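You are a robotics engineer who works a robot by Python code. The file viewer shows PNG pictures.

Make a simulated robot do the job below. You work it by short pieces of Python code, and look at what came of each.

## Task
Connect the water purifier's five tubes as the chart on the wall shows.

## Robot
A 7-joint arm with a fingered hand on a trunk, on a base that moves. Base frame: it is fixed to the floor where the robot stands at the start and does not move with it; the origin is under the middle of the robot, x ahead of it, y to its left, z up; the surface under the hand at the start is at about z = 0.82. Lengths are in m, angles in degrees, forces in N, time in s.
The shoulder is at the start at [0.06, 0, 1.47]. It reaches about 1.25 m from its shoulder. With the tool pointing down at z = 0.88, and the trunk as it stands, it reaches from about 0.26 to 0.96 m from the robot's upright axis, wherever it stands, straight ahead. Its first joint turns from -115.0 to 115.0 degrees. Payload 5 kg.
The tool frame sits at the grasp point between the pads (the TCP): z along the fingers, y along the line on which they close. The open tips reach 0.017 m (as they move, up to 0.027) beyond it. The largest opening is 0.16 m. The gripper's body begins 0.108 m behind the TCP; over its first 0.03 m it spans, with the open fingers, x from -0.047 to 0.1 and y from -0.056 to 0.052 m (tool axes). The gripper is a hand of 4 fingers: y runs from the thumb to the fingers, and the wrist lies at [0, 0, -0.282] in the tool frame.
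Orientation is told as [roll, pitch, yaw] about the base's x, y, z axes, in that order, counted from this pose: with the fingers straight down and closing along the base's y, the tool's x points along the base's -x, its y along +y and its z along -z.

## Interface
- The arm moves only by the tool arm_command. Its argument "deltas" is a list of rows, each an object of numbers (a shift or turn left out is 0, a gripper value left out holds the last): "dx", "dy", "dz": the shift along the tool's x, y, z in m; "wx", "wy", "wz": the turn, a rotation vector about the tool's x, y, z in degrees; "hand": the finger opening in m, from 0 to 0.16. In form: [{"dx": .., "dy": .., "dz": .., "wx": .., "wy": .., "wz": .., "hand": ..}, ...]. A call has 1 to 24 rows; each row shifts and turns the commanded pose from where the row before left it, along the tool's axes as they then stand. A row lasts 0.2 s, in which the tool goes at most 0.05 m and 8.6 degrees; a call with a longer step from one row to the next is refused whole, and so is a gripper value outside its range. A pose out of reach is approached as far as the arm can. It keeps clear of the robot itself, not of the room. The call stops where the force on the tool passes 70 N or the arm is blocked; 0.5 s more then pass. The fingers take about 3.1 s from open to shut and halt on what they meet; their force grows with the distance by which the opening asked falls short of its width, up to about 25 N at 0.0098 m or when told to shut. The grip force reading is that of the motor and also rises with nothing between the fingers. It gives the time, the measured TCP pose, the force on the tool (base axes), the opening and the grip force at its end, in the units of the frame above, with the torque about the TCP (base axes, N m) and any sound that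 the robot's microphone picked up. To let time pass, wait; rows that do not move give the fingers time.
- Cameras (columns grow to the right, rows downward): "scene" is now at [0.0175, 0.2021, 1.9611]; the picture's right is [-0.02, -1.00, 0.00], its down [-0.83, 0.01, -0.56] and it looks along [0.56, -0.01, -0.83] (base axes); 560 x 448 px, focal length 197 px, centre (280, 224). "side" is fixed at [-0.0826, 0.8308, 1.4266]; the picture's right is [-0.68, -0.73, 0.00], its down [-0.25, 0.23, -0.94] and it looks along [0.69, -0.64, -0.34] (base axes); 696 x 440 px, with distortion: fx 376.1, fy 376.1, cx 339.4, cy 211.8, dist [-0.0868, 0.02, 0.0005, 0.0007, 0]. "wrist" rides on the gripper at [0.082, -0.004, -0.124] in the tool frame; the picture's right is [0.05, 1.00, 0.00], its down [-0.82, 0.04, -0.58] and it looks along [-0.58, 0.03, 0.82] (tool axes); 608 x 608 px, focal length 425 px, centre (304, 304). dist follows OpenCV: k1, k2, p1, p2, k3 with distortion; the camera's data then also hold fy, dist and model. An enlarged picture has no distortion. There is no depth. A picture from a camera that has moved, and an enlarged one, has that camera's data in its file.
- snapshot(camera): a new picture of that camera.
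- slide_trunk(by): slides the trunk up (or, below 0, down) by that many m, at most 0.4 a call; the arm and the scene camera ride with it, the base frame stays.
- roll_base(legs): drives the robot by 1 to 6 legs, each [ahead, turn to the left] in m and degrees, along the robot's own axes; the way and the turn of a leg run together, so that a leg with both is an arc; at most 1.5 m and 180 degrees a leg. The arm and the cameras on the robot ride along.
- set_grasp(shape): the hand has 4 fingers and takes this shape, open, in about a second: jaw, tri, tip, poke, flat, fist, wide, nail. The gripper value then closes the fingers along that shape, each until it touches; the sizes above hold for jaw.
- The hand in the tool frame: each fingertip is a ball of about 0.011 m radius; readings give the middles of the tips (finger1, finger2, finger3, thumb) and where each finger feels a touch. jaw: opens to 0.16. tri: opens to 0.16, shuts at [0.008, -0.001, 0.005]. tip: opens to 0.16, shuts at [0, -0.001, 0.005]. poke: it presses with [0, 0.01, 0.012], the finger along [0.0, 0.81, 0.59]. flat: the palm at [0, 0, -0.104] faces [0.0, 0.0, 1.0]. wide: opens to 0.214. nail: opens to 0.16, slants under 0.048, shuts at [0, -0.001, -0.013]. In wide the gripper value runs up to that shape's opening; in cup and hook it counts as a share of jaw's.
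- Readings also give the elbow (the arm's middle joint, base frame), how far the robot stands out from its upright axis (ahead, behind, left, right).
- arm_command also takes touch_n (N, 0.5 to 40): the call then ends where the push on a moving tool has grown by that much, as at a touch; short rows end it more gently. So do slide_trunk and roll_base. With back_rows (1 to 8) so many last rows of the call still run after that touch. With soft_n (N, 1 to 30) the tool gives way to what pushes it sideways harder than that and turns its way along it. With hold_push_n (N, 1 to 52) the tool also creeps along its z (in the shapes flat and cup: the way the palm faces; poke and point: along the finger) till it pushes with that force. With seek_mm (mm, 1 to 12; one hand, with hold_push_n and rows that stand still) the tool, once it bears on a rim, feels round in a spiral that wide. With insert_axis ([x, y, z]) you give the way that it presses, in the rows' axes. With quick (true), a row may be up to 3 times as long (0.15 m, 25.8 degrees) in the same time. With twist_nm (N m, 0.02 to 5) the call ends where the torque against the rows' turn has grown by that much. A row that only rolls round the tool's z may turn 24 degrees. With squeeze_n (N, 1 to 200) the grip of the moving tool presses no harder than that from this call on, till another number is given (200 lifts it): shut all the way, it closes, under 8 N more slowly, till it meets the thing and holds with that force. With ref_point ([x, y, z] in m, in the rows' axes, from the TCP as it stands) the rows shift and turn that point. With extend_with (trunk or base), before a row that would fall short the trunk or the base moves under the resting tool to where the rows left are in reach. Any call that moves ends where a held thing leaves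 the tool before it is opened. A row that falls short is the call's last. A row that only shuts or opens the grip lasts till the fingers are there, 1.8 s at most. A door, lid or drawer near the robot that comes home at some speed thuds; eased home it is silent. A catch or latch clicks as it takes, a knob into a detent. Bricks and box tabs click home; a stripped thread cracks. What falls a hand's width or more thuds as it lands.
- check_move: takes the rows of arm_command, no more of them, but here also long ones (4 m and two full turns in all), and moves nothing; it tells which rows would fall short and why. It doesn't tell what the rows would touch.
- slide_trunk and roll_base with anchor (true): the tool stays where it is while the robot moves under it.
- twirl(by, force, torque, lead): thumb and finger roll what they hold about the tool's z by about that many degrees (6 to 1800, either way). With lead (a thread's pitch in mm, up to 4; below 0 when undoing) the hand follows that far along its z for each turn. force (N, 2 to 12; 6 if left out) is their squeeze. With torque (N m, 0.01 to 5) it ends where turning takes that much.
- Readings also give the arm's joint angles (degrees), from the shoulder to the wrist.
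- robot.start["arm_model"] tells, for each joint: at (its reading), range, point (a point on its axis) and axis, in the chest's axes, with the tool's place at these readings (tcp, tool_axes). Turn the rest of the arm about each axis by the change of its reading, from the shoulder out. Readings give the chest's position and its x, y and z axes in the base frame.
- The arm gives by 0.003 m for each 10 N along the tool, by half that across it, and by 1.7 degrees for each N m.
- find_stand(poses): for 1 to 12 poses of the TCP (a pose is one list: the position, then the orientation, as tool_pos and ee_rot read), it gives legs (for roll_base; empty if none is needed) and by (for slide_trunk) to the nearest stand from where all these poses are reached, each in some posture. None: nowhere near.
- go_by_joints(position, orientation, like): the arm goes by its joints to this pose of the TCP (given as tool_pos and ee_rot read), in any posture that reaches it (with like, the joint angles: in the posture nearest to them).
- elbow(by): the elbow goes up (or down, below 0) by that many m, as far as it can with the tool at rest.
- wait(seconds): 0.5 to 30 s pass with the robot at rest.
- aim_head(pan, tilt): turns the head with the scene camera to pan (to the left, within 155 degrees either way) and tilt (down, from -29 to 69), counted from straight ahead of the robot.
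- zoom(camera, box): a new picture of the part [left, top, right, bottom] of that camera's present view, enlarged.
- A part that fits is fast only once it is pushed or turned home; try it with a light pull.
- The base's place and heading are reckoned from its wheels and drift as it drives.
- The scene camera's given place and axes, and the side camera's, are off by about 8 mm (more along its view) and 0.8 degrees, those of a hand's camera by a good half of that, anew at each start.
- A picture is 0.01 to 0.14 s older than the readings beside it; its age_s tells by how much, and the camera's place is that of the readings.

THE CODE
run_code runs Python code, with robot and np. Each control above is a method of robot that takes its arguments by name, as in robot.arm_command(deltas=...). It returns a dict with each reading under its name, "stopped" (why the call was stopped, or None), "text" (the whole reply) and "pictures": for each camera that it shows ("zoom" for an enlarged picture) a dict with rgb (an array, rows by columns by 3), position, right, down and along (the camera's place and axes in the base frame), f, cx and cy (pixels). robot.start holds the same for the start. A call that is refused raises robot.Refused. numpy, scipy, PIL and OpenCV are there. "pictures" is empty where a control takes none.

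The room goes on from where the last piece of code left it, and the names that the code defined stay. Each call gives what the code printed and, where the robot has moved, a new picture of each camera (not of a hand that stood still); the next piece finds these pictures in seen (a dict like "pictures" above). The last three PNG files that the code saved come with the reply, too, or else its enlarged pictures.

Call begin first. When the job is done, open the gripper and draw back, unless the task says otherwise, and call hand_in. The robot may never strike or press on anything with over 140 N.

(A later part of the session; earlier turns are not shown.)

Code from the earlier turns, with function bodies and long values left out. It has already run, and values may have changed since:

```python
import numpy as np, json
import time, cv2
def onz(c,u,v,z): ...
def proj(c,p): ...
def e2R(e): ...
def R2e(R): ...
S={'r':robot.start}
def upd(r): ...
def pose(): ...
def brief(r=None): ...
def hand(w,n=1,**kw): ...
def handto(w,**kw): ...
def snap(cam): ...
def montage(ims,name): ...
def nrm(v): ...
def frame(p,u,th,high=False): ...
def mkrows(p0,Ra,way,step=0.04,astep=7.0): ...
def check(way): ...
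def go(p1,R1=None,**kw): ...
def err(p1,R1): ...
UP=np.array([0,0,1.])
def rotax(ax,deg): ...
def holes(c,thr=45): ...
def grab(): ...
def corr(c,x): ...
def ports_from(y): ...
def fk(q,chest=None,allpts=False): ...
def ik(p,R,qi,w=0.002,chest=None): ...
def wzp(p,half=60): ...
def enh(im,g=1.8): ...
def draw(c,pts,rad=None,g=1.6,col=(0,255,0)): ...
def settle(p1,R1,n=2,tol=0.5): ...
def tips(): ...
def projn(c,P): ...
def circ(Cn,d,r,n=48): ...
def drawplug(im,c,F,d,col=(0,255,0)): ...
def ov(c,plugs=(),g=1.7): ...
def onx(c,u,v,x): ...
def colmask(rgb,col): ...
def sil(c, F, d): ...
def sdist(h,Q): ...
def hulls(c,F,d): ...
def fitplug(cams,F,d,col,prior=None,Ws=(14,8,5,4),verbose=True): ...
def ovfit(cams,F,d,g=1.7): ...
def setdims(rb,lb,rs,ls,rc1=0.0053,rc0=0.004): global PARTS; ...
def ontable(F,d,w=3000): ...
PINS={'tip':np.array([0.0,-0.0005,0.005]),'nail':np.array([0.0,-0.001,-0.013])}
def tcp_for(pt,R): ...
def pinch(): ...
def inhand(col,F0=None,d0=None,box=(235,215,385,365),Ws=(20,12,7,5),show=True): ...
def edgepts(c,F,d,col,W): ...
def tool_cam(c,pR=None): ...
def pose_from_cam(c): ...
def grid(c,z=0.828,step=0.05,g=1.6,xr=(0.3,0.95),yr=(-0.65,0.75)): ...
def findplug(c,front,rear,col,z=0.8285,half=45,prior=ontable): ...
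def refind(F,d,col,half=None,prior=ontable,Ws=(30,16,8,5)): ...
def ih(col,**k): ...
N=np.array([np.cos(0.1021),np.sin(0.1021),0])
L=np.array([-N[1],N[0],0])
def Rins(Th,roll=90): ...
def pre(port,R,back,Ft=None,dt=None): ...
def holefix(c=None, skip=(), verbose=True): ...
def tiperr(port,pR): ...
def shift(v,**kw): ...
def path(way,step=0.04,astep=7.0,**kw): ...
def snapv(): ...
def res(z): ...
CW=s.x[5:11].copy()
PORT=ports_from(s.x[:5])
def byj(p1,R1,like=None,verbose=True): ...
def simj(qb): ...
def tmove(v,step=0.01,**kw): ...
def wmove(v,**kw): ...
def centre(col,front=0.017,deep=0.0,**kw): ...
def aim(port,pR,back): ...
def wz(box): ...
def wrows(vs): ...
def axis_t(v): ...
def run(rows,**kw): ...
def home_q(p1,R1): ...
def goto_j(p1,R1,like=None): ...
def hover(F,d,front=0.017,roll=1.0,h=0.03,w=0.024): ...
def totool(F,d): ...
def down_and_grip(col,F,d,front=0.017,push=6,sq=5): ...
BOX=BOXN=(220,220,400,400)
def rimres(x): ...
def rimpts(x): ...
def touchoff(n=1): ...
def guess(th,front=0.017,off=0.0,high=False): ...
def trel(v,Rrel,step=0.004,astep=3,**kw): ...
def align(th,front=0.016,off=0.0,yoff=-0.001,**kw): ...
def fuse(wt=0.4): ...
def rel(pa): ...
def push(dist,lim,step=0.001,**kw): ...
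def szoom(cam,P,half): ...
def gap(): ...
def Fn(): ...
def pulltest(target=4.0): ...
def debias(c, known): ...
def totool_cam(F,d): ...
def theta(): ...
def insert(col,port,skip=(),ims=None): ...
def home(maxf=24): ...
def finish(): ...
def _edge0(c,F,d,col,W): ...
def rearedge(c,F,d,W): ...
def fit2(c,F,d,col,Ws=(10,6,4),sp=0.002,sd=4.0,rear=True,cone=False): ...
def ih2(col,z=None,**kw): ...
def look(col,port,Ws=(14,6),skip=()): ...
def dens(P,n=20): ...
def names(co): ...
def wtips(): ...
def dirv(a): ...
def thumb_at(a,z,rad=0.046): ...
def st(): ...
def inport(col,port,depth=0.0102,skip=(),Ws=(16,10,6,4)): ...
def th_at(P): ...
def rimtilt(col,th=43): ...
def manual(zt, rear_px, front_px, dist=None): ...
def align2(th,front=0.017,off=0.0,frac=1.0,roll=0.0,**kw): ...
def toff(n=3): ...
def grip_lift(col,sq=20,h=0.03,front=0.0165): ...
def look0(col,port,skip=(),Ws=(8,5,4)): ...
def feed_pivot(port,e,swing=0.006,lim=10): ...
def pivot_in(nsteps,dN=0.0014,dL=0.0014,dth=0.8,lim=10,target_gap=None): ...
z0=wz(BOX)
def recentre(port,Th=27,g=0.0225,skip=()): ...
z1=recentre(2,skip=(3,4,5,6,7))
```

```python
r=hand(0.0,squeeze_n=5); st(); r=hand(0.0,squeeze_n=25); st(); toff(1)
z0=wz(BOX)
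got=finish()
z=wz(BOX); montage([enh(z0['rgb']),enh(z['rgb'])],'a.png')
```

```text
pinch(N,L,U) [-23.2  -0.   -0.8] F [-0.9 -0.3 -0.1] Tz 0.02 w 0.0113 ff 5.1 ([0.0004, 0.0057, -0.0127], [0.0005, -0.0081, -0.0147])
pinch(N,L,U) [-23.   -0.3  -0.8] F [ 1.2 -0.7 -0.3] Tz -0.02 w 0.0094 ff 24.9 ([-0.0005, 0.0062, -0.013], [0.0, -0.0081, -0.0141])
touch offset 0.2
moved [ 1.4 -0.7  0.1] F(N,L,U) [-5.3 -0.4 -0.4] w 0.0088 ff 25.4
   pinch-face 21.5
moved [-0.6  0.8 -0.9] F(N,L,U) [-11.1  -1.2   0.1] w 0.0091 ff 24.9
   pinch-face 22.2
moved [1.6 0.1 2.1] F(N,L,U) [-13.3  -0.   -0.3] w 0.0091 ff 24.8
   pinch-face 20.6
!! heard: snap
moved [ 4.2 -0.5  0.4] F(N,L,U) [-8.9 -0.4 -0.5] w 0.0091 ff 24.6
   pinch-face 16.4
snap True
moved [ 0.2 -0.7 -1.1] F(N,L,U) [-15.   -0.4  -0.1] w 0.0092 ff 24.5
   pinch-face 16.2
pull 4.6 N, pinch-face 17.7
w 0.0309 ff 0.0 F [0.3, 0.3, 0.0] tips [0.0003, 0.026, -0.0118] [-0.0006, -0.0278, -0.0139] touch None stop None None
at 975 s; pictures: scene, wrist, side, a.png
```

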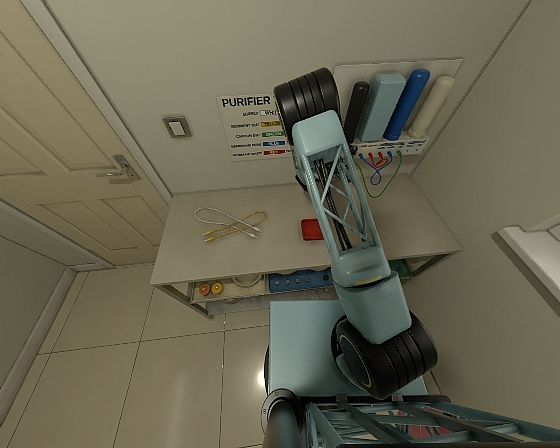

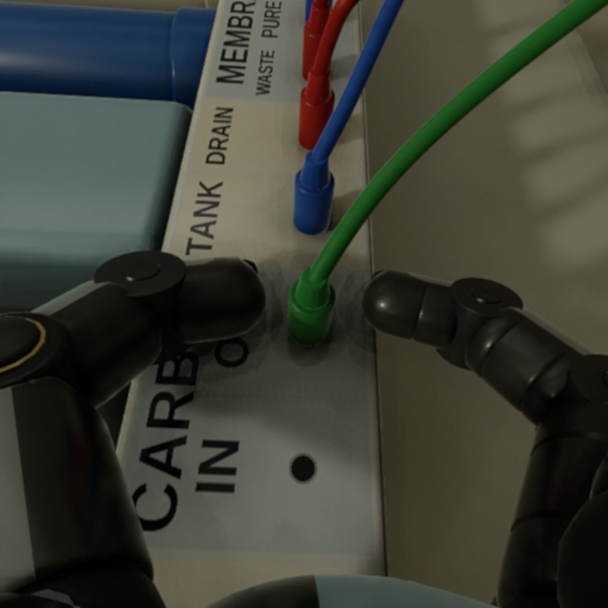

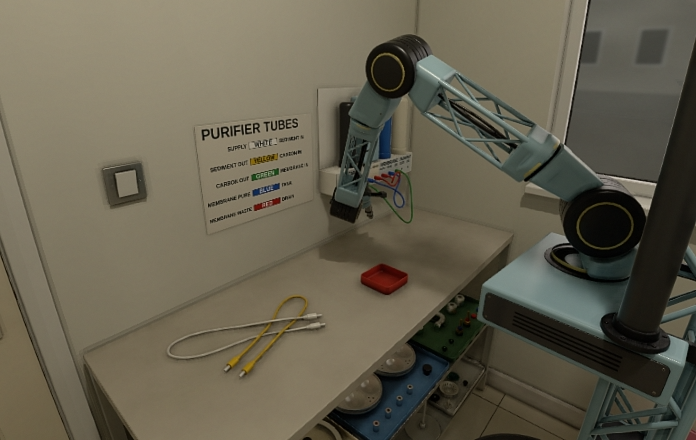

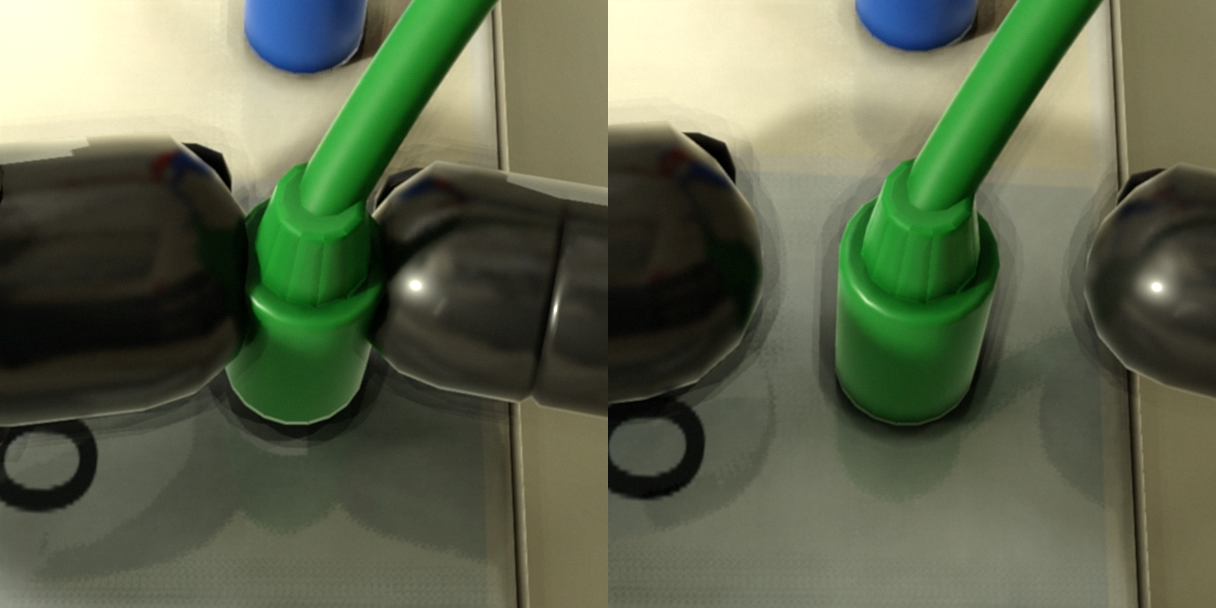

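```python
r=wmove(-0.012*N+0.03*L); r=wmove(-0.06*N+0.06*L+0.02*UP); r=wmove(-0.14*N+0.03*UP); brief()
r=goto_j(np.array([0.56,0.15,1.08]),frame(dirv(-70),UP,0))
r=go(np.array([0.57,0.27,1.06]),frame(dirv(-90),UP,-12)); brief()
c=corr(snap('wrist'),CW); z=szoom('side',[0.58,0.43,0.83],75); z2=szoom('scene',PORT[4]-0.08*N-0.05*UP,45)
montage([grid(c),enh(z['rgb']),enh(z2['rgb'])],'a.png')
```

```text
t 981.8 pos [0.6202, -0.0903, 1.0934] rot [-90.0, -0.2, 32.7] F [0.1, -0.2, -0.1] T [0.0, -0.02, -0.04] w 0.0309 ff 0.1 stop None
   q [-34.2, 37.8, -15.9, 136.2, -100.0, 79.3, -5.0] elbow [0.3467, 0.1807, 1.5371]
q [-17.  13.  -0. 120.   0.  47.  -3.] 0.0
tcp range [ 0.5074 -0.1112  1.0268] [0.6194 0.15   1.0936]
t 986.1 pos [0.5607, 0.1495, 1.0796] rot [-0.4, 0.0, -69.9] F [1.1, -0.5, -0.6] T [0.02, 0.02, -0.01] w 0.0309 ff 0.0 stop None
   q [-14.7, 13.4, 2.2, 119.9, -0.8, 47.0, -2.7] elbow [0.2114, 0.0427, 1.647]
t 987.4 pos [0.569, 0.2715, 1.0611] rot [0.1, 12.0, -90.3] F [-0.2, 0.5, -0.4] T [-0.02, 0.0, 0.02] w 0.0309 ff 0.0 stop None
   q [-19.7, 17.9, 3.6, 117.0, 15.0, 41.2, 12.5] elbow [0.2426, 0.0676, 1.6311]
at 987 s; pictures: scene, wrist, side, a.png
```

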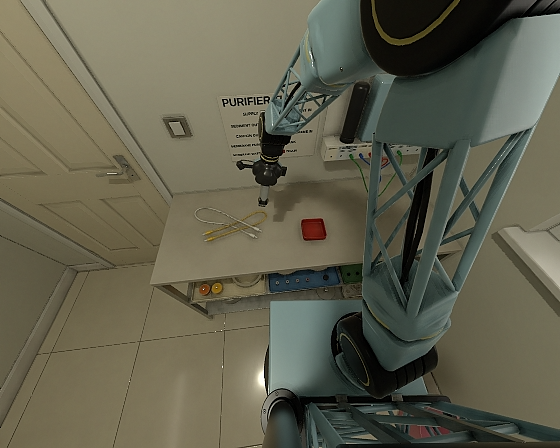

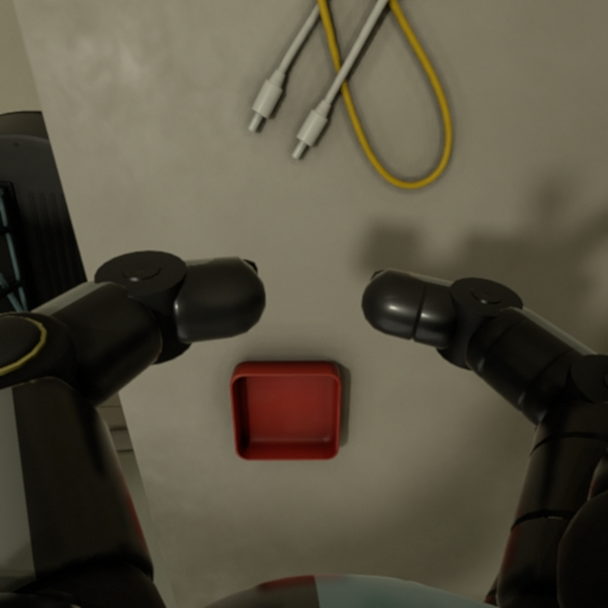

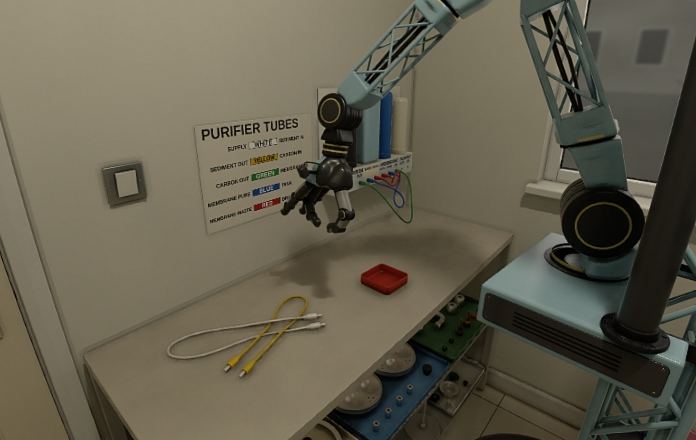

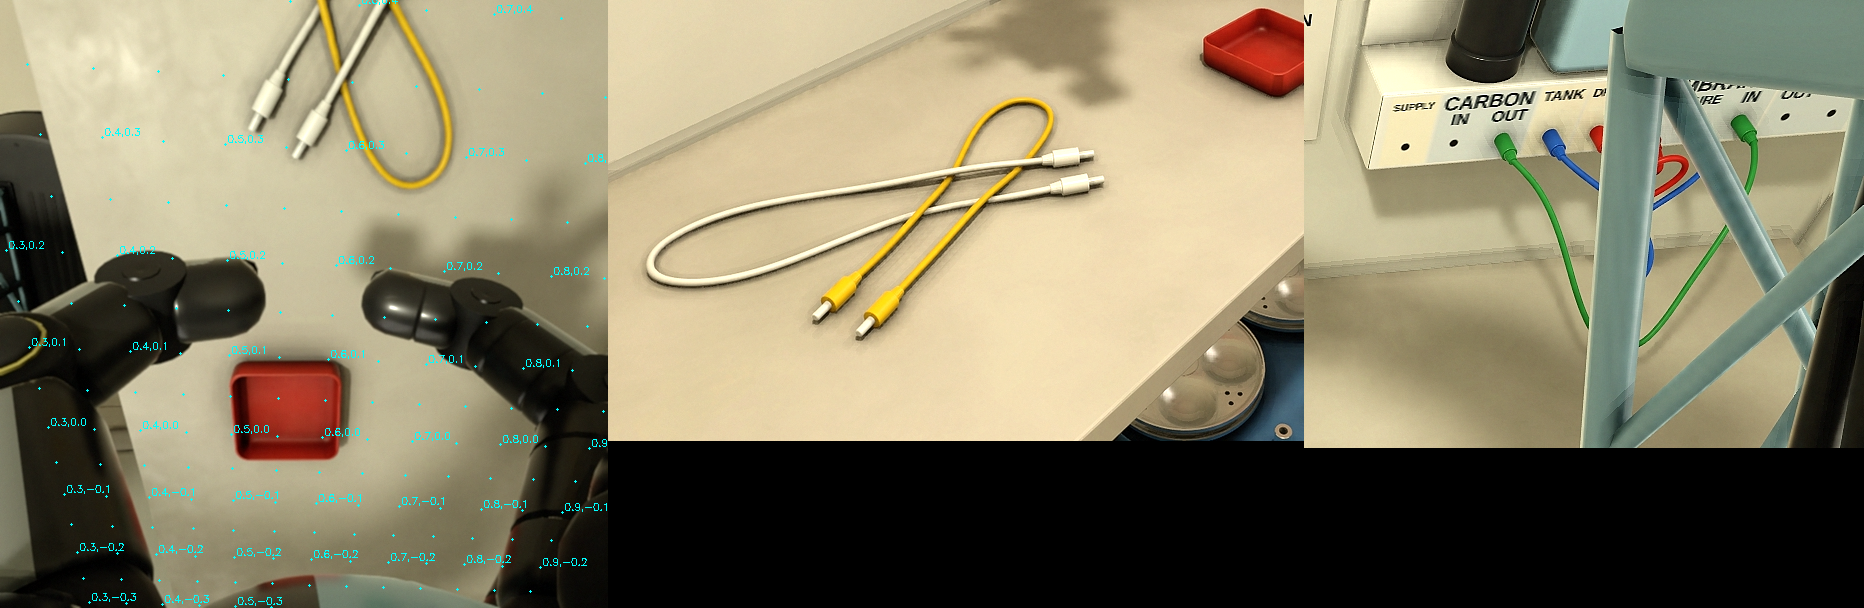

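```python
Pa=onz(c,346,70,0.830); Pb=onz(c,383,3,0.830); TP=onz(c,360,44,0.830); dw=nrm(Pa-Pb); print(Pa,Pb,TP,np.degrees(np.arctan2(dw[1],dw[0])))
Rq=rotax(dw,7)@frame(dw,UP,0); r=handto(0.018)
r=path([(tcp_for(TP+[0,0,0.07],Rq),Rq),(tcp_for(TP+[0,0,0.03],Rq),Rq)],step=0.03,astep=8); brief()
c=corr(snap('wrist'),CW); im=ov(c)
for P in (Pa,Pb,TP): cv2.circle(im,tuple(int(x) for x in proj(c,P)),3,(255,0,255),-1)
montage([im],'a.png'); print(wtips())
```

```text
[0.594  0.3582 0.83  ] [0.617  0.4023 0.83  ] [0.603  0.3759 0.83  ] -117.59702889488985
t 991.0 pos [0.607, 0.3742, 0.8444] rot [7.3, 0.0, -117.1] F [1.4, 0.1, 0.4] T [0.0, -0.04, -0.04] w 0.0189 ff 0.0 stop None
   q [-47.4, 44.5, -13.3, 105.9, 5.8, 27.4, 60.2] elbow [0.325, 0.2696, 1.4959]
[[0.7291 0.3456 0.8756]
 [0.6234 0.3656 0.8588]
 [0.6973 0.2944 0.8698]
 [0.586  0.3853 0.855 ]]
at 991 s; pictures: scene, wrist, side, a.png
```

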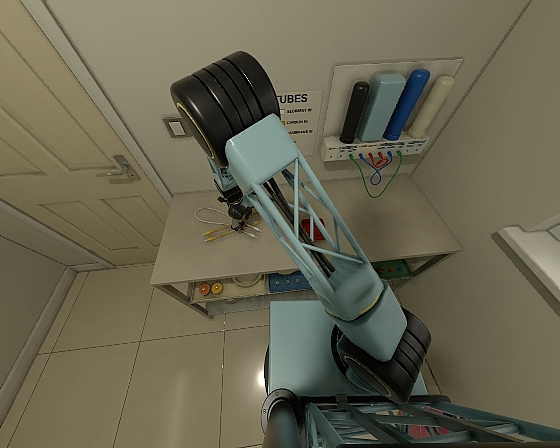

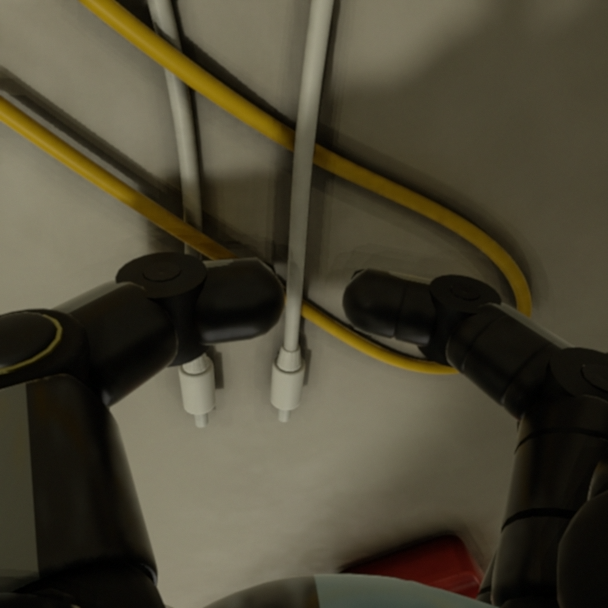

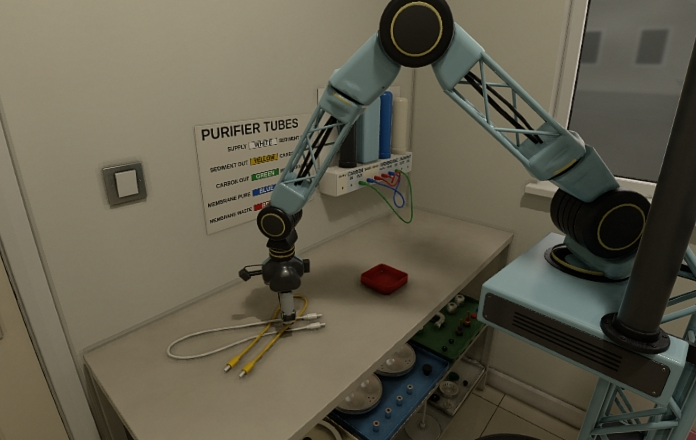

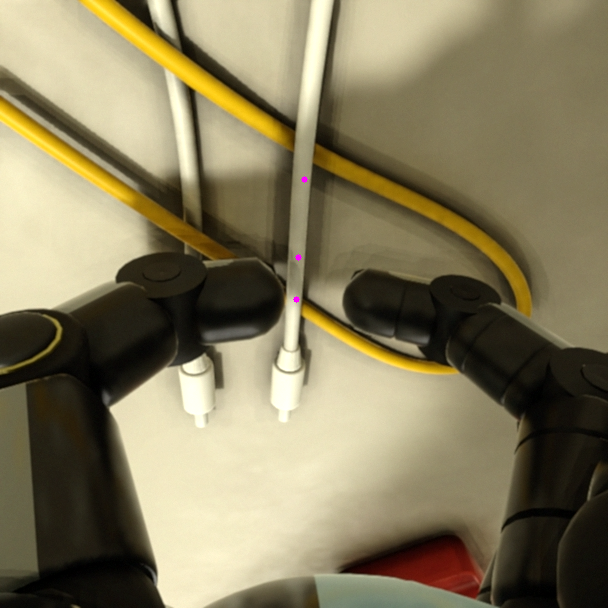

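```python
TP=onz(c,299,218,0.830); print(TP)
r=go(tcp_for([TP[0],TP[1],0.848],Rq),Rq,step=0.01)
r=wmove([0,0,-0.0145],step=0.003,touch_n=2); tips(); print(pinch()); i0=enh(snap('wrist')['rgb'])
r=hand(0.0,squeeze_n=8); tips()
r=wmove([0,0,0.07],step=0.012); tips(); r=upd(robot.wait(seconds=1.0))
z=szoom('side',[0.58,0.40,0.85],45)
montage([i0,enh(z['rgb'])],'a.png')
```

```text
[0.6095 0.3904 0.83  ]
STOPPED stopped in row 5: the force on the tool changed by as much as was asked; the commanded pos
w 0.0184 ff 0.0 F [-0.2, -0.4, 1.2] tips [-0.0002, 0.0202, -0.0119] [0.0003, -0.0222, -0.0135] touch None stop stopped in row 5: the force on the tool changed by as much as was asked; the commanded pose now lies on the row's line, as far along as the tool got None
[0.6087 0.3894 0.8428]
w 0.0 ff 7.7 F [0.7, 0.2, 1.8] tips [-0.0002, 0.0084, -0.0099] [-0.0001, -0.0142, -0.0121] touch None stop None None
w 0.0 ff 8.2 F [0.2, 0.1, -0.6] tips [-0.0007, 0.0085, -0.0111] [-0.0003, -0.0142, -0.0124] touch None stop None None
at 998 s; pictures: scene, wrist, side, a.png
```

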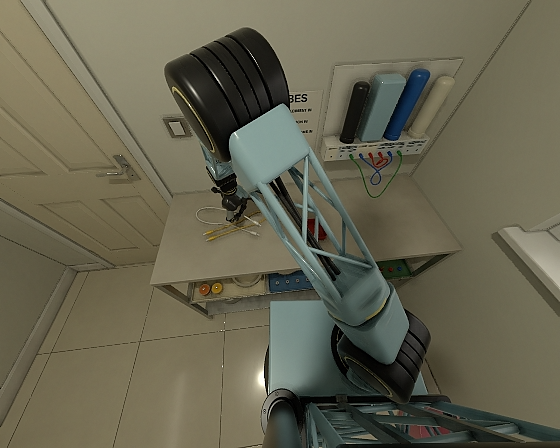

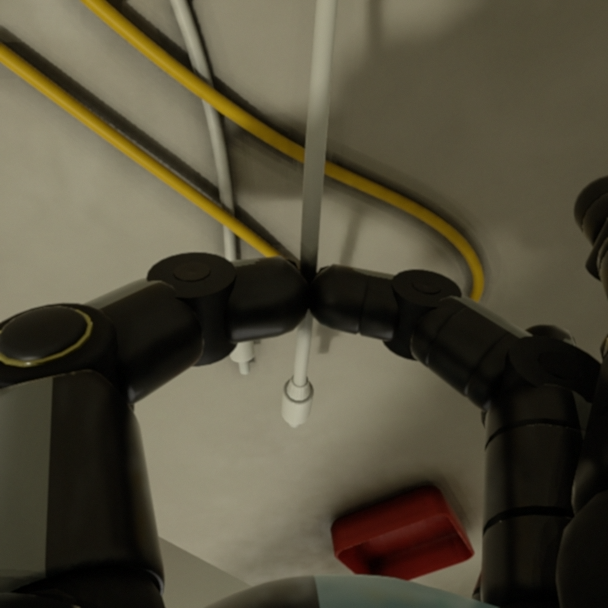

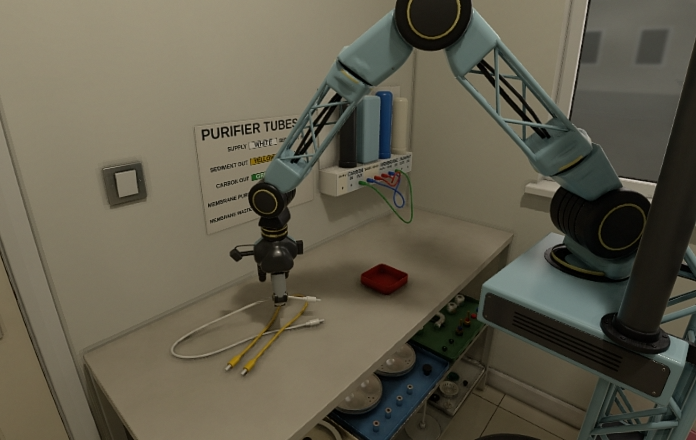

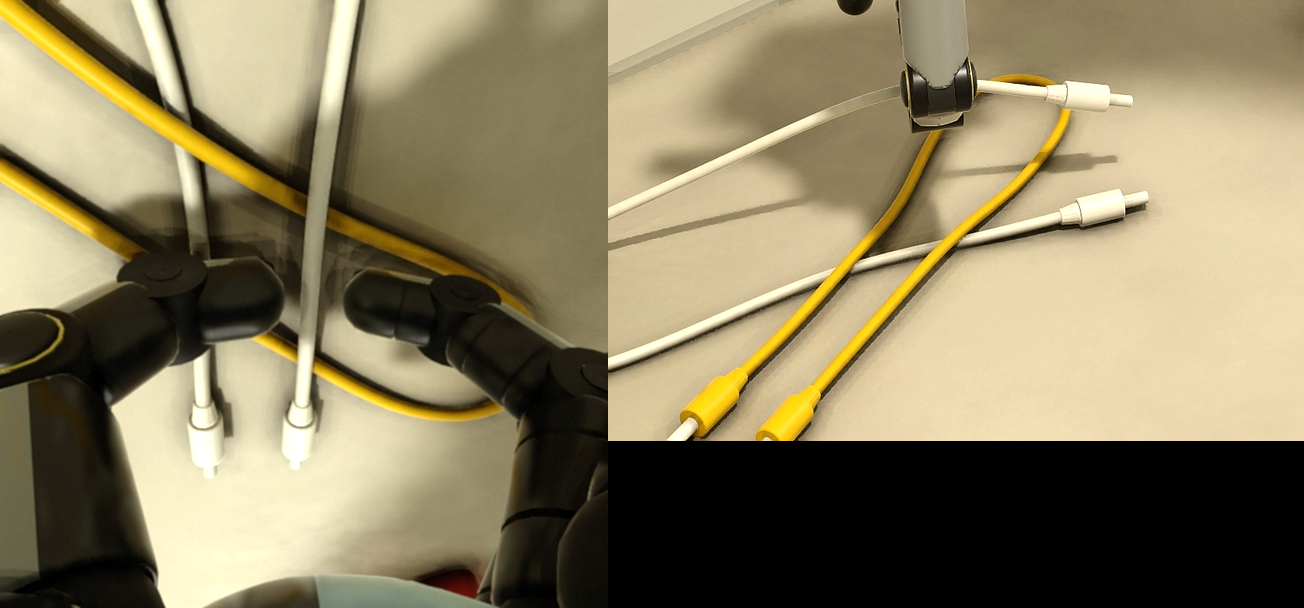

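```python
Rq2=rotax(dirv(-86),7)@frame(dirv(-86),UP,0)
r=path([(tcp_for([0.722,0.385,0.905],Rq2),Rq2),(tcp_for([0.722,0.385,0.846],Rq2),Rq2)],step=0.012,astep=4); tips()
r=handto(0.022); r=wmove([0,0,0.08]); 
r=path([(np.array([0.60,0.42,1.02]),frame(dirv(-130),UP,0)),(np.array([0.54,0.45,1.0]),frame(dirv(-178),UP,0))],astep=8); brief()
c=corr(snap('wrist'),CW); z=szoom('side',[0.60,0.43,0.83],85)
montage([grid(c),enh(z['rgb'])],'a.png')
```

```text
w 0.0 ff 7.9 F [0.3, 0.3, -0.1] tips [-0.0007, 0.0085, -0.0111] [-0.0003, -0.0142, -0.0124] touch None stop None None
t 1007.2 pos [0.5397, 0.4487, 1.0011] rot [0.0, 0.1, -178.3] F [-0.8, 0.4, -0.2] T [0.02, -0.01, 0.03] w 0.0221 ff 0.1 stop None
   q [-60.9, 33.4, -23.6, 102.8, 17.5, 47.3, 117.1] elbow [0.2251, 0.2623, 1.5629]
at 1007 s; pictures: scene, wrist, side, a.png
```

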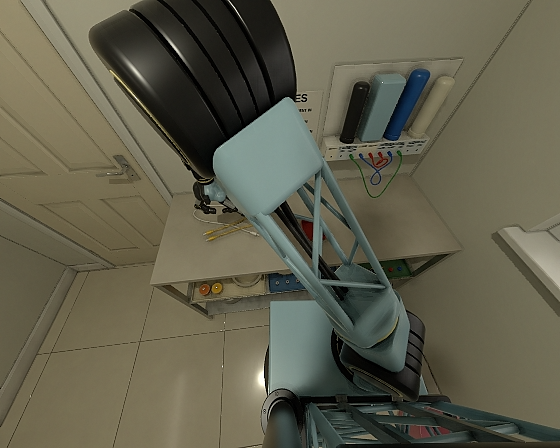

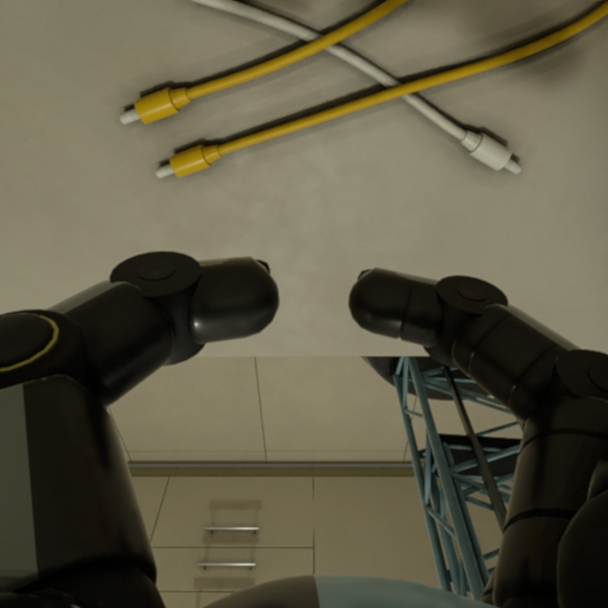

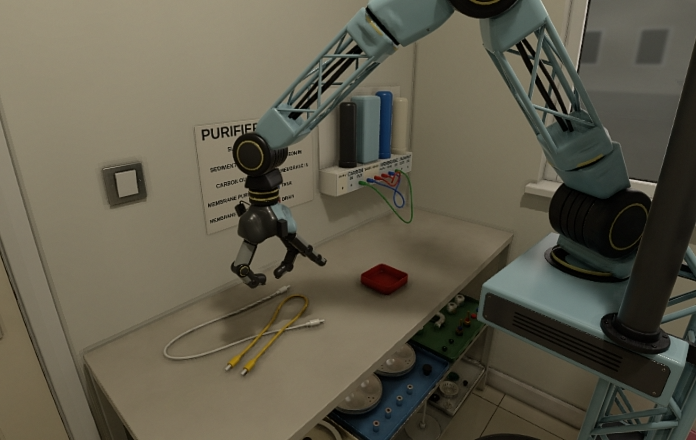

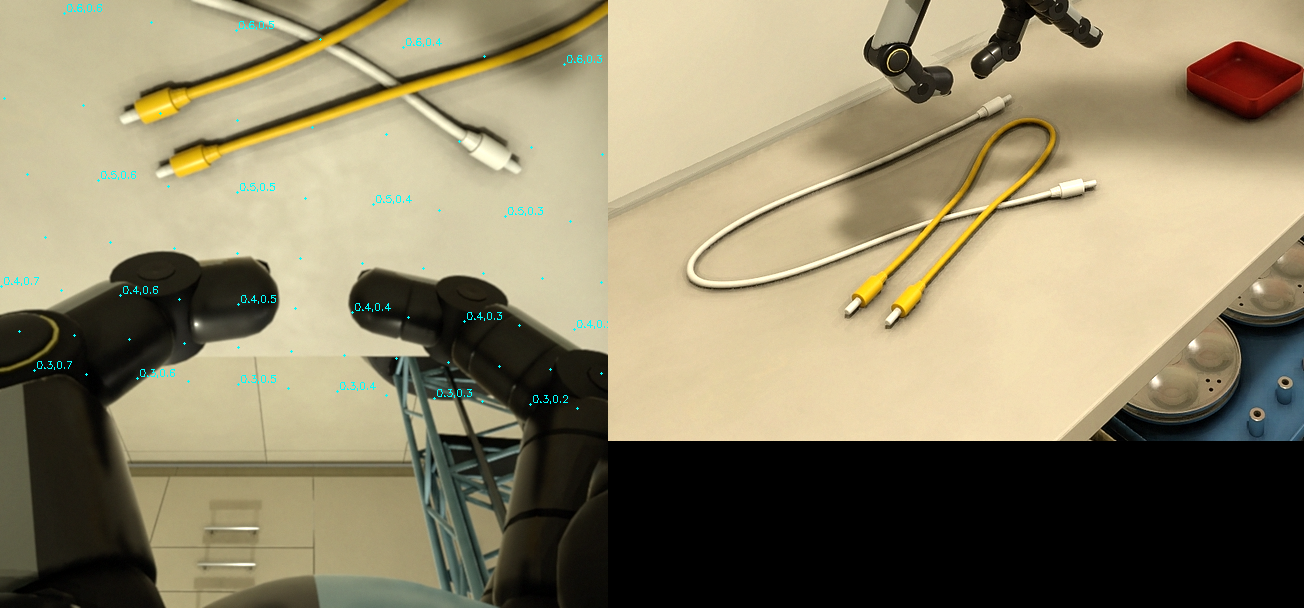

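```python
Fa,da,ia=findplug(c,(174,166),(203,156),'yellow'); Fb,db,ib=findplug(c,(138,112),(172,101),'yellow')
Ry=frame(dirv(112),UP,0)
r=goto_j(np.array([0.53,0.50,0.98]),Ry); r=handto(0.052); print(r['fingertips'])
c=corr(snap('wrist'),CW)
montage([ia,ib,ov(c,[(Fa,da),(Fb,db)])],'a.png')
```

```text
fit [0.5153 0.543  0.8285] [-0.414   0.9101 -0.018 ] n [169] med 0.4
fit [0.5494 0.5625 0.8276] [-0.3894  0.921  -0.0126] n [188] med 0.19
q [ -47.   35.   -0.   99.    0.   46. -155.] 0.0
tcp range [0.53   0.4505 0.98  ] [0.5404 0.5    1.0018]
t 1016.2 pos [0.5295, 0.4997, 0.9804] rot [0.0, 0.1, 112.0] F [0.6, 0.6, -0.7] T [0.0, -0.01, -0.01] w 0.0221 ff 0.0 stop None
   q [-44.7, 35.5, 2.9, 98.6, -2.4, 46.0, -153.2] elbow [0.2888, 0.2303, 1.551]
[[0.0299, 0.1245, -0.0139], [0.0002, 0.0355, -0.0089], [-0.0301, 0.1221, -0.0133], [0.0002, -0.038, -0.0113]]
at 1017 s; pictures: scene, wrist, side, a.png
```

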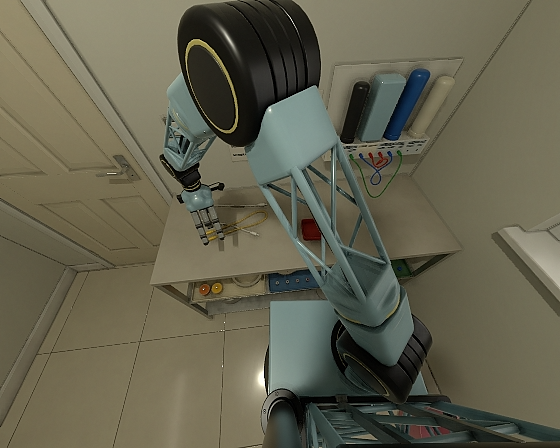

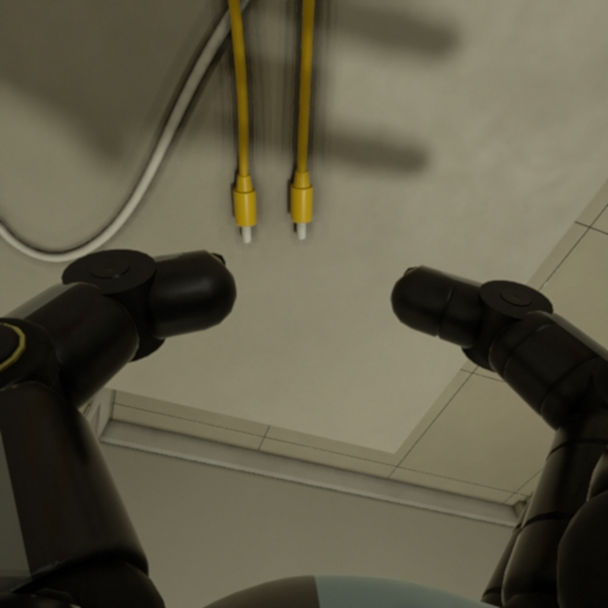

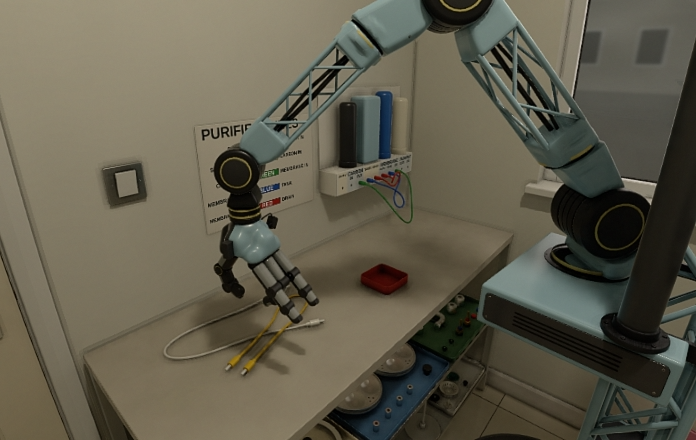

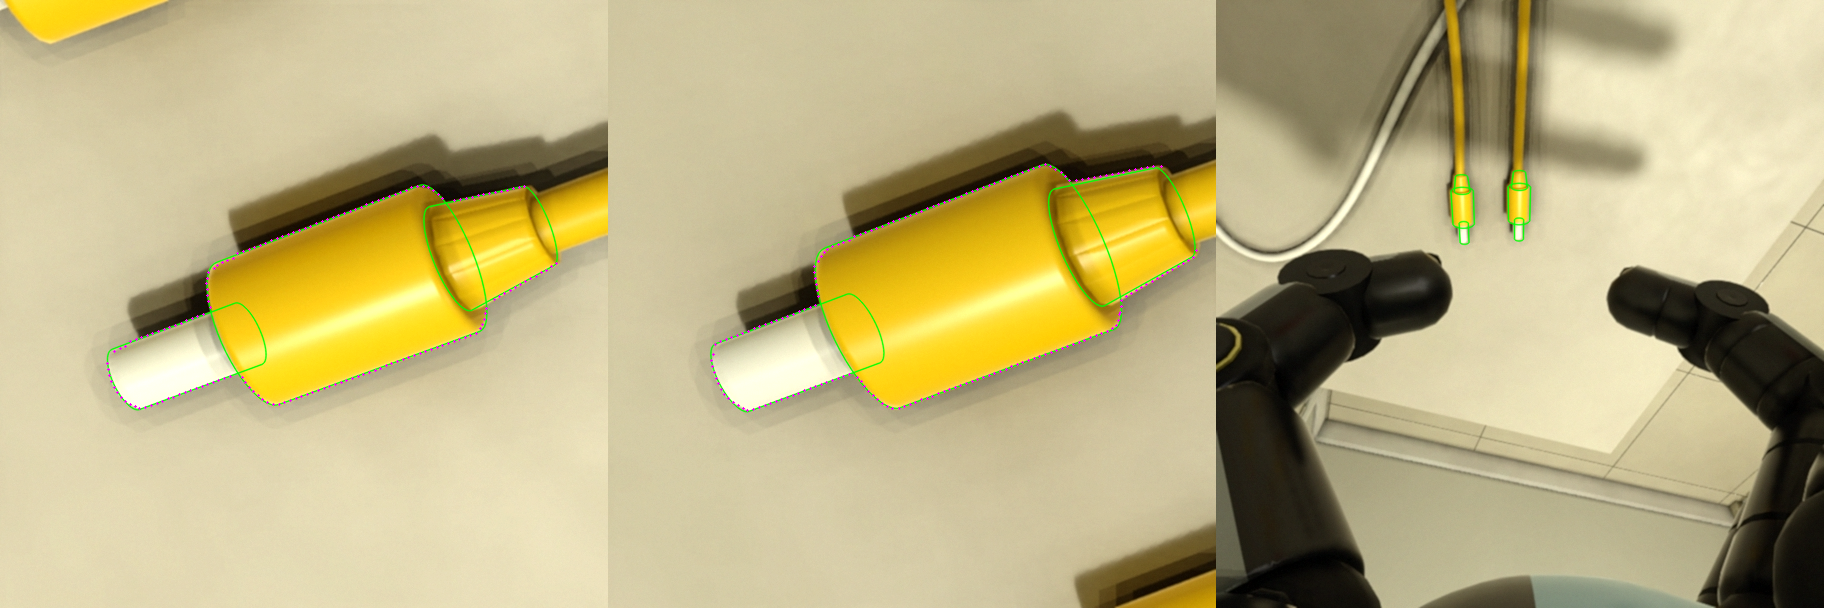

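```python
r=handto(0.08); tht=np.array(r['fingertips'][3]); dm=nrm((da+db)*[1,1,0]); M=(Fa+Fb)/2-0.048*dm; lf=np.cross(UP,dm)
Ry=rotax(dm,3)@frame(dm,UP,0); print(Ry[:,1],lf)
def th_at(P,z): return np.array([P[0],P[1],z])-Ry@tht
r=path([(th_at(M,0.87),Ry),(th_at(M,0.85),Ry)],step=0.025); i0=enh(snap('wrist')['rgb'])
r=path([(th_at(M,0.8345),Ry)],step=0.004,touch_n=2.5); tips(); print(wtips())
if not r['stopped']:
    r=wmove(-0.016*lf,step=0.005,touch_n=4); r=wmove(0.056*lf,step=0.006,touch_n=4); r=wmove(-0.012*lf,step=0.006)
r=wmove([0,0,0.06]); r=wmove(0.03*dm-0.02*lf)
c=corr(snap('wrist'),CW); montage([i0,grid(c)],'a.png')
```

```text
[-0.9145 -0.4012  0.0523] [-0.9157 -0.4018  0.    ]
w 0.0803 ff 0.1 F [-0.2, 0.1, -0.7] tips [0.0003, 0.0497, 0.0063] [-0.0002, -0.052, 0.004] touch None stop None None
[[0.4032 0.4127 0.8609]
 [0.4586 0.4697 0.8372]
 [0.3811 0.4686 0.8605]
 [0.5514 0.5112 0.8346]]
at 1029 s; pictures: scene, wrist, side, a.png
```

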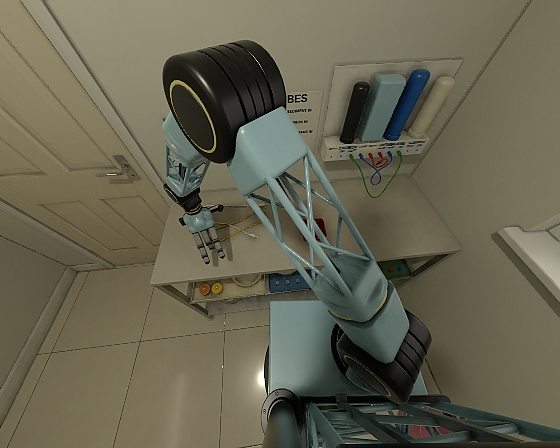

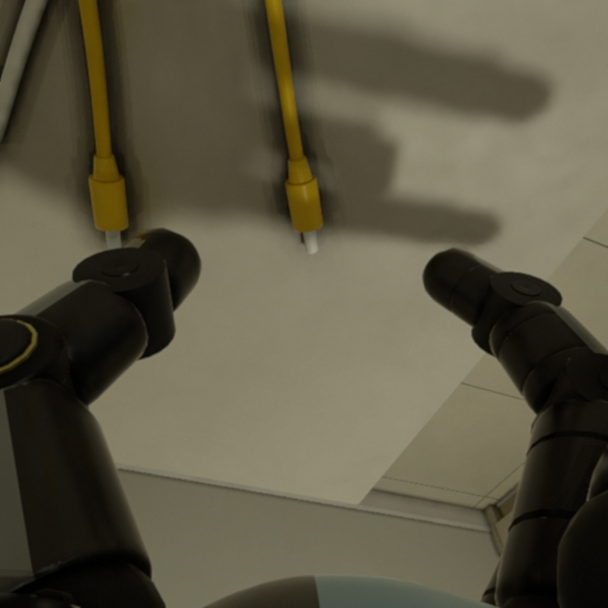

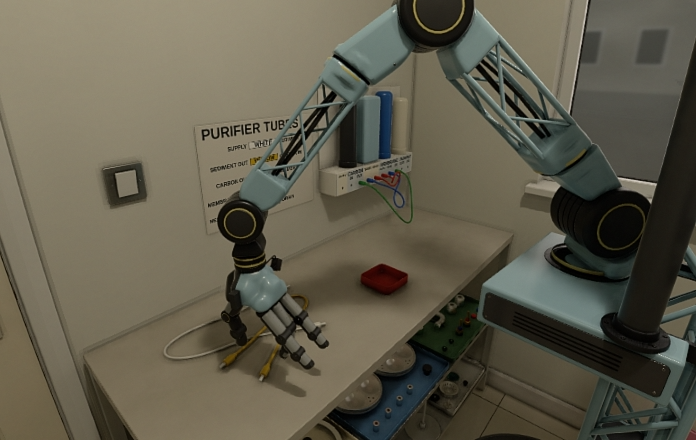

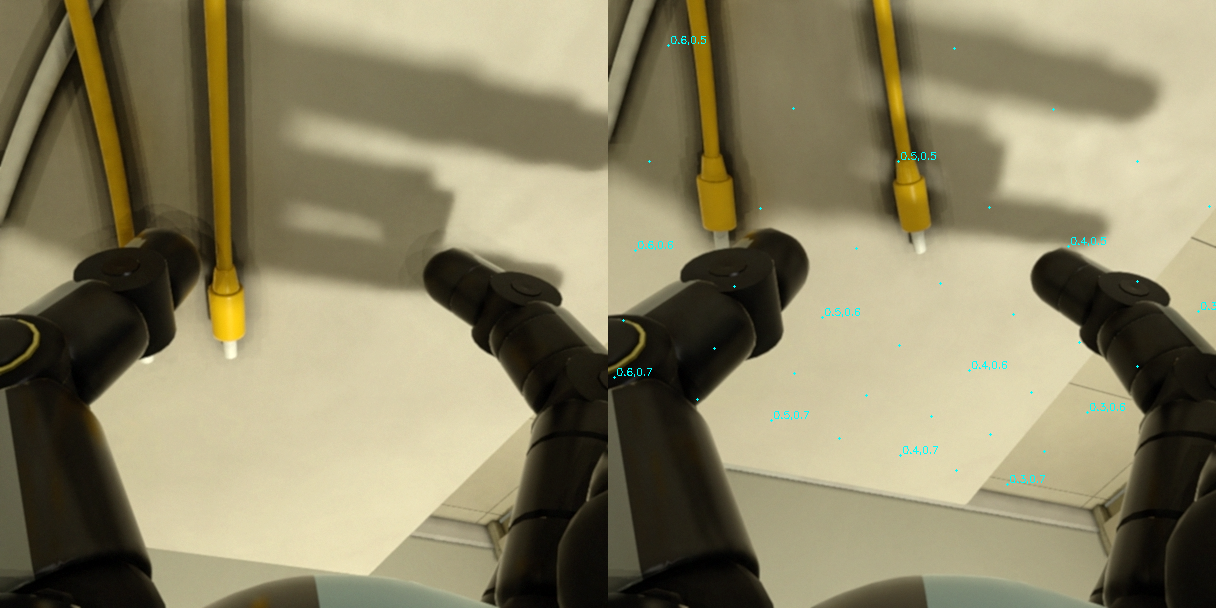

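```python
F,d,im=findplug(c,(308,228),(301,182),'yellow',half=55); print(np.degrees(np.arctan2(d[1],d[0])))
Rg=hover(F,d,front=0.015,roll=0.3,h=0.025); brief()
ims=down_and_grip('yellow',F,d,front=0.015); print(wtips()); brief()
montage([im]+ims,'a.png')
```

```text
fit [0.4782 0.5246 0.8281] [-0.5909  0.8063 -0.026 ] n [197] med 0.35
126.23523389746626
t 1032.4 pos [0.4858, 0.5112, 0.844] rot [0.3, 0.1, 126.3] F [-0.1, -0.3, 0.0] T [0.0, 0.0, 0.0] w 0.0244 ff 0.0 stop None
   q [-42.6, 45.5, 10.0, 102.6, -13.1, 33.2, -155.6] elbow [0.3386, 0.2663, 1.4906]
fit [0.4767 0.5251 0.8268] [-0.5904  0.8069 -0.018 ] n [139] med 0.4
STOPPED stopped in row 6: the force on the tool changed by as much as was asked; the commanded pos
w 0.0244 ff 0.2 F [0.1, 0.2, 1.7] tips [-0.0002, 0.0218, -0.0119] [0.0004, -0.0234, -0.0138] touch [None, None, None, [0.0005, -0.0233, -0.0022]] stop stopped in row 6: the force on the tool changed by as much as was asked; the commanded pose now lies on the row's line, as far along as the tool got None
[0.485  0.5144 0.8312]
[[0.4015 0.4168 0.8337]
 [0.4666 0.501  0.8302]
 [0.3649 0.4639 0.834 ]
 [0.5033 0.5273 0.8319]]
t 1035.1 pos [0.4842, 0.5137, 0.8182] rot [0.3, 0.1, 126.3] F [0.1, 0.2, 1.7] T [0.02, -0.05, 0.04] w 0.0244 ff 0.2 stop stopped in row 6: the force on the tool changed by as much as was asked; the commanded pose now lies on the row's line, as far along as the tool got
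   q [-43.1, 47.9, 9.7, 102.3, -13.9, 31.2, -154.7] elbow [0.3467, 0.2759, 1.476]
at 1035 s; pictures: scene, wrist, side, a.png
```

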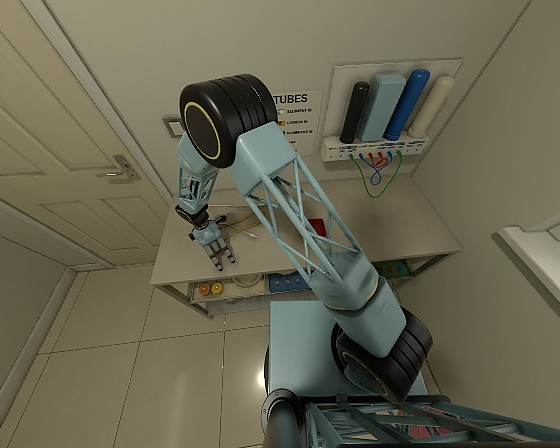

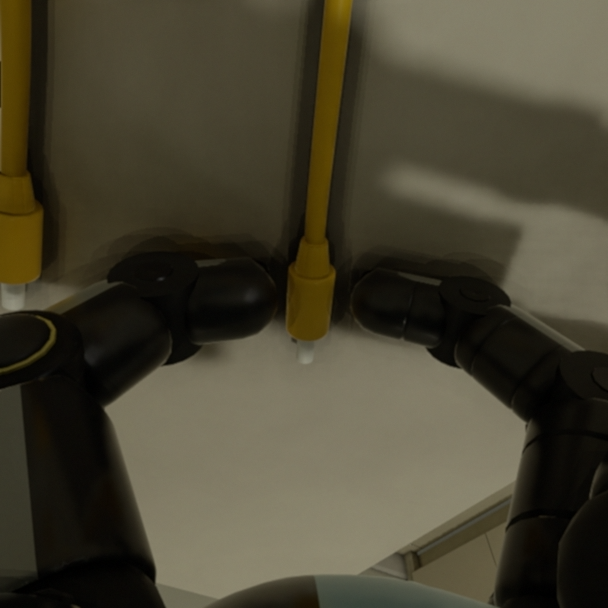

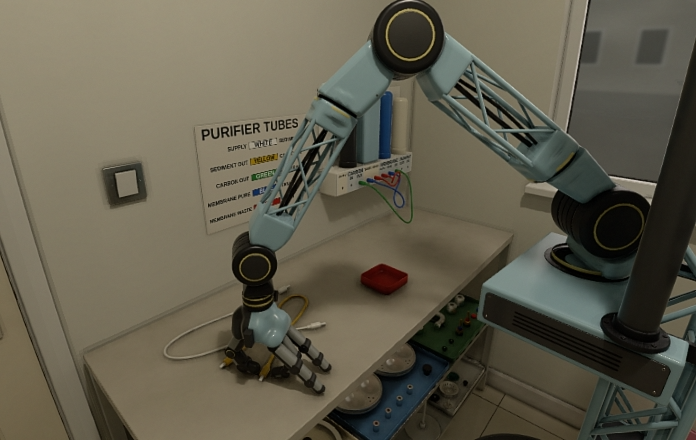

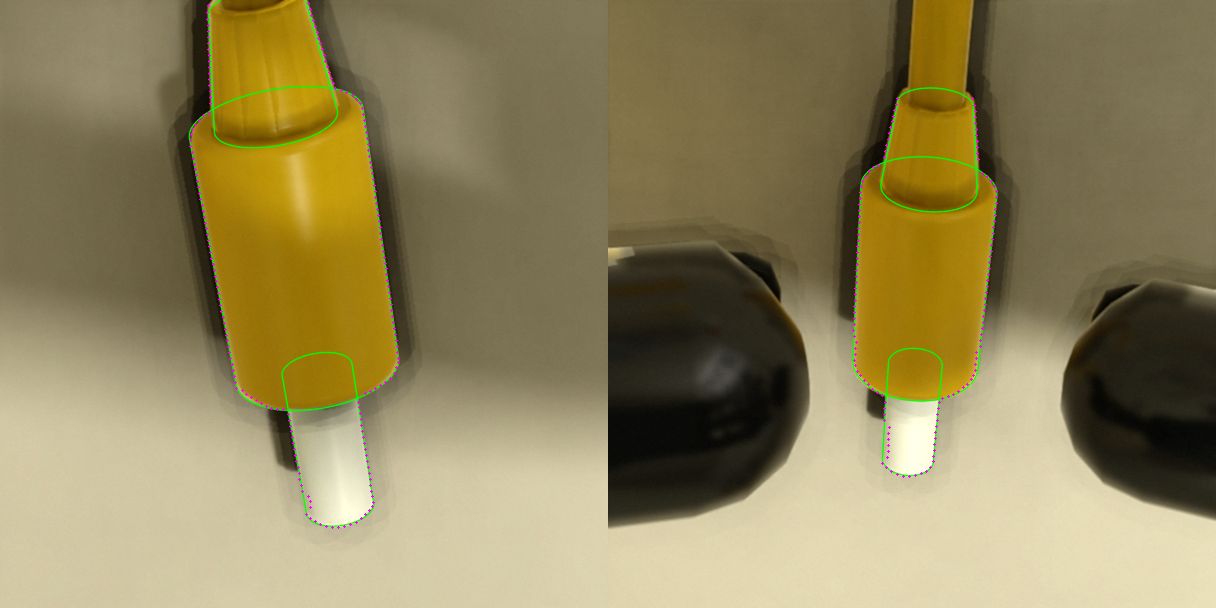

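```python
S['nostem']=False
im=grip_lift('yellow',front=0.015); toff(1)
def fr(yaw,t=0): return frame(dirv(yaw),UP,t)
r=path([([0.52,0.46,1.02],fr(115,10)),([0.58,0.40,1.22],fr(70,15)),([0.61,0.36,1.27],fr(0,15)),([0.62,0.27,1.24],fr(-70,20))],step=0.035,astep=8); tips(); brief()
z=szoom('side',[0.60,0.36,0.98],130)
montage([im,enh(z['rgb'])],'a.png')
```

```text
w 0.0156 ff 0.1 F [0.2, 1.0, 7.5] tips [0.0009, 0.0161, -0.0115] [0.0006, -0.0212, -0.014] touch [None, [-0.0003, 0.0147, -0.0045], None, [-0.0001, -0.0194, -0.003]] stop None None
[0.4857 0.5149 0.8314]
w 0.0115 ff 9.3 F [-1.1, -1.7, 7.8] tips [0.0005, 0.0126, -0.0129] [-0.0003, -0.0191, -0.0158] touch [[0.0302, 0.1195, -0.0014], [0.0003, 0.0043, -0.011], [-0.0306, 0.1192, -0.0024], [-0.0005, -0.0135, -0.0095]] stop None None
w 0.0086 ff 19.6 F [-0.9, 0.0, 0.4] tips [-0.0005, 0.0135, -0.0129] [-0.0001, -0.0187, -0.0153] touch [None, [0.0, 0.0045, -0.0114], None, [0.0008, -0.0099, -0.0119]] stop None None
inhand F [-0.0144 -0.0025 -0.0089] d [-1.     -0.0013 -0.0082] theta -0.5 yaw -0.1 front 14.4 off [-0.0329 -1.4671  4.2434] n 96
touch offset 4.3
w 0.0082 ff 19.7 F [-0.3, -0.1, 0.3] tips [0.0008, 0.0122, -0.0125] [-0.0001, -0.0187, -0.0153] touch [None, [0.0001, 0.0044, -0.01], None, [-0.0001, -0.0096, -0.012]] stop None None
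t 1047.6 pos [0.6192, 0.2675, 1.2388] rot [-0.1, -19.7, -70.0] F [-0.3, -0.1, 0.3] T [-0.02, -0.01, 0.05] w 0.0082 ff 19.7 stop None
   q [-41.0, 17.8, -8.7, 93.9, -17.2, 73.8, 18.4] elbow [0.211, 0.1252, 1.6329]
at 1049 s; pictures: scene, wrist, side, a.png
```

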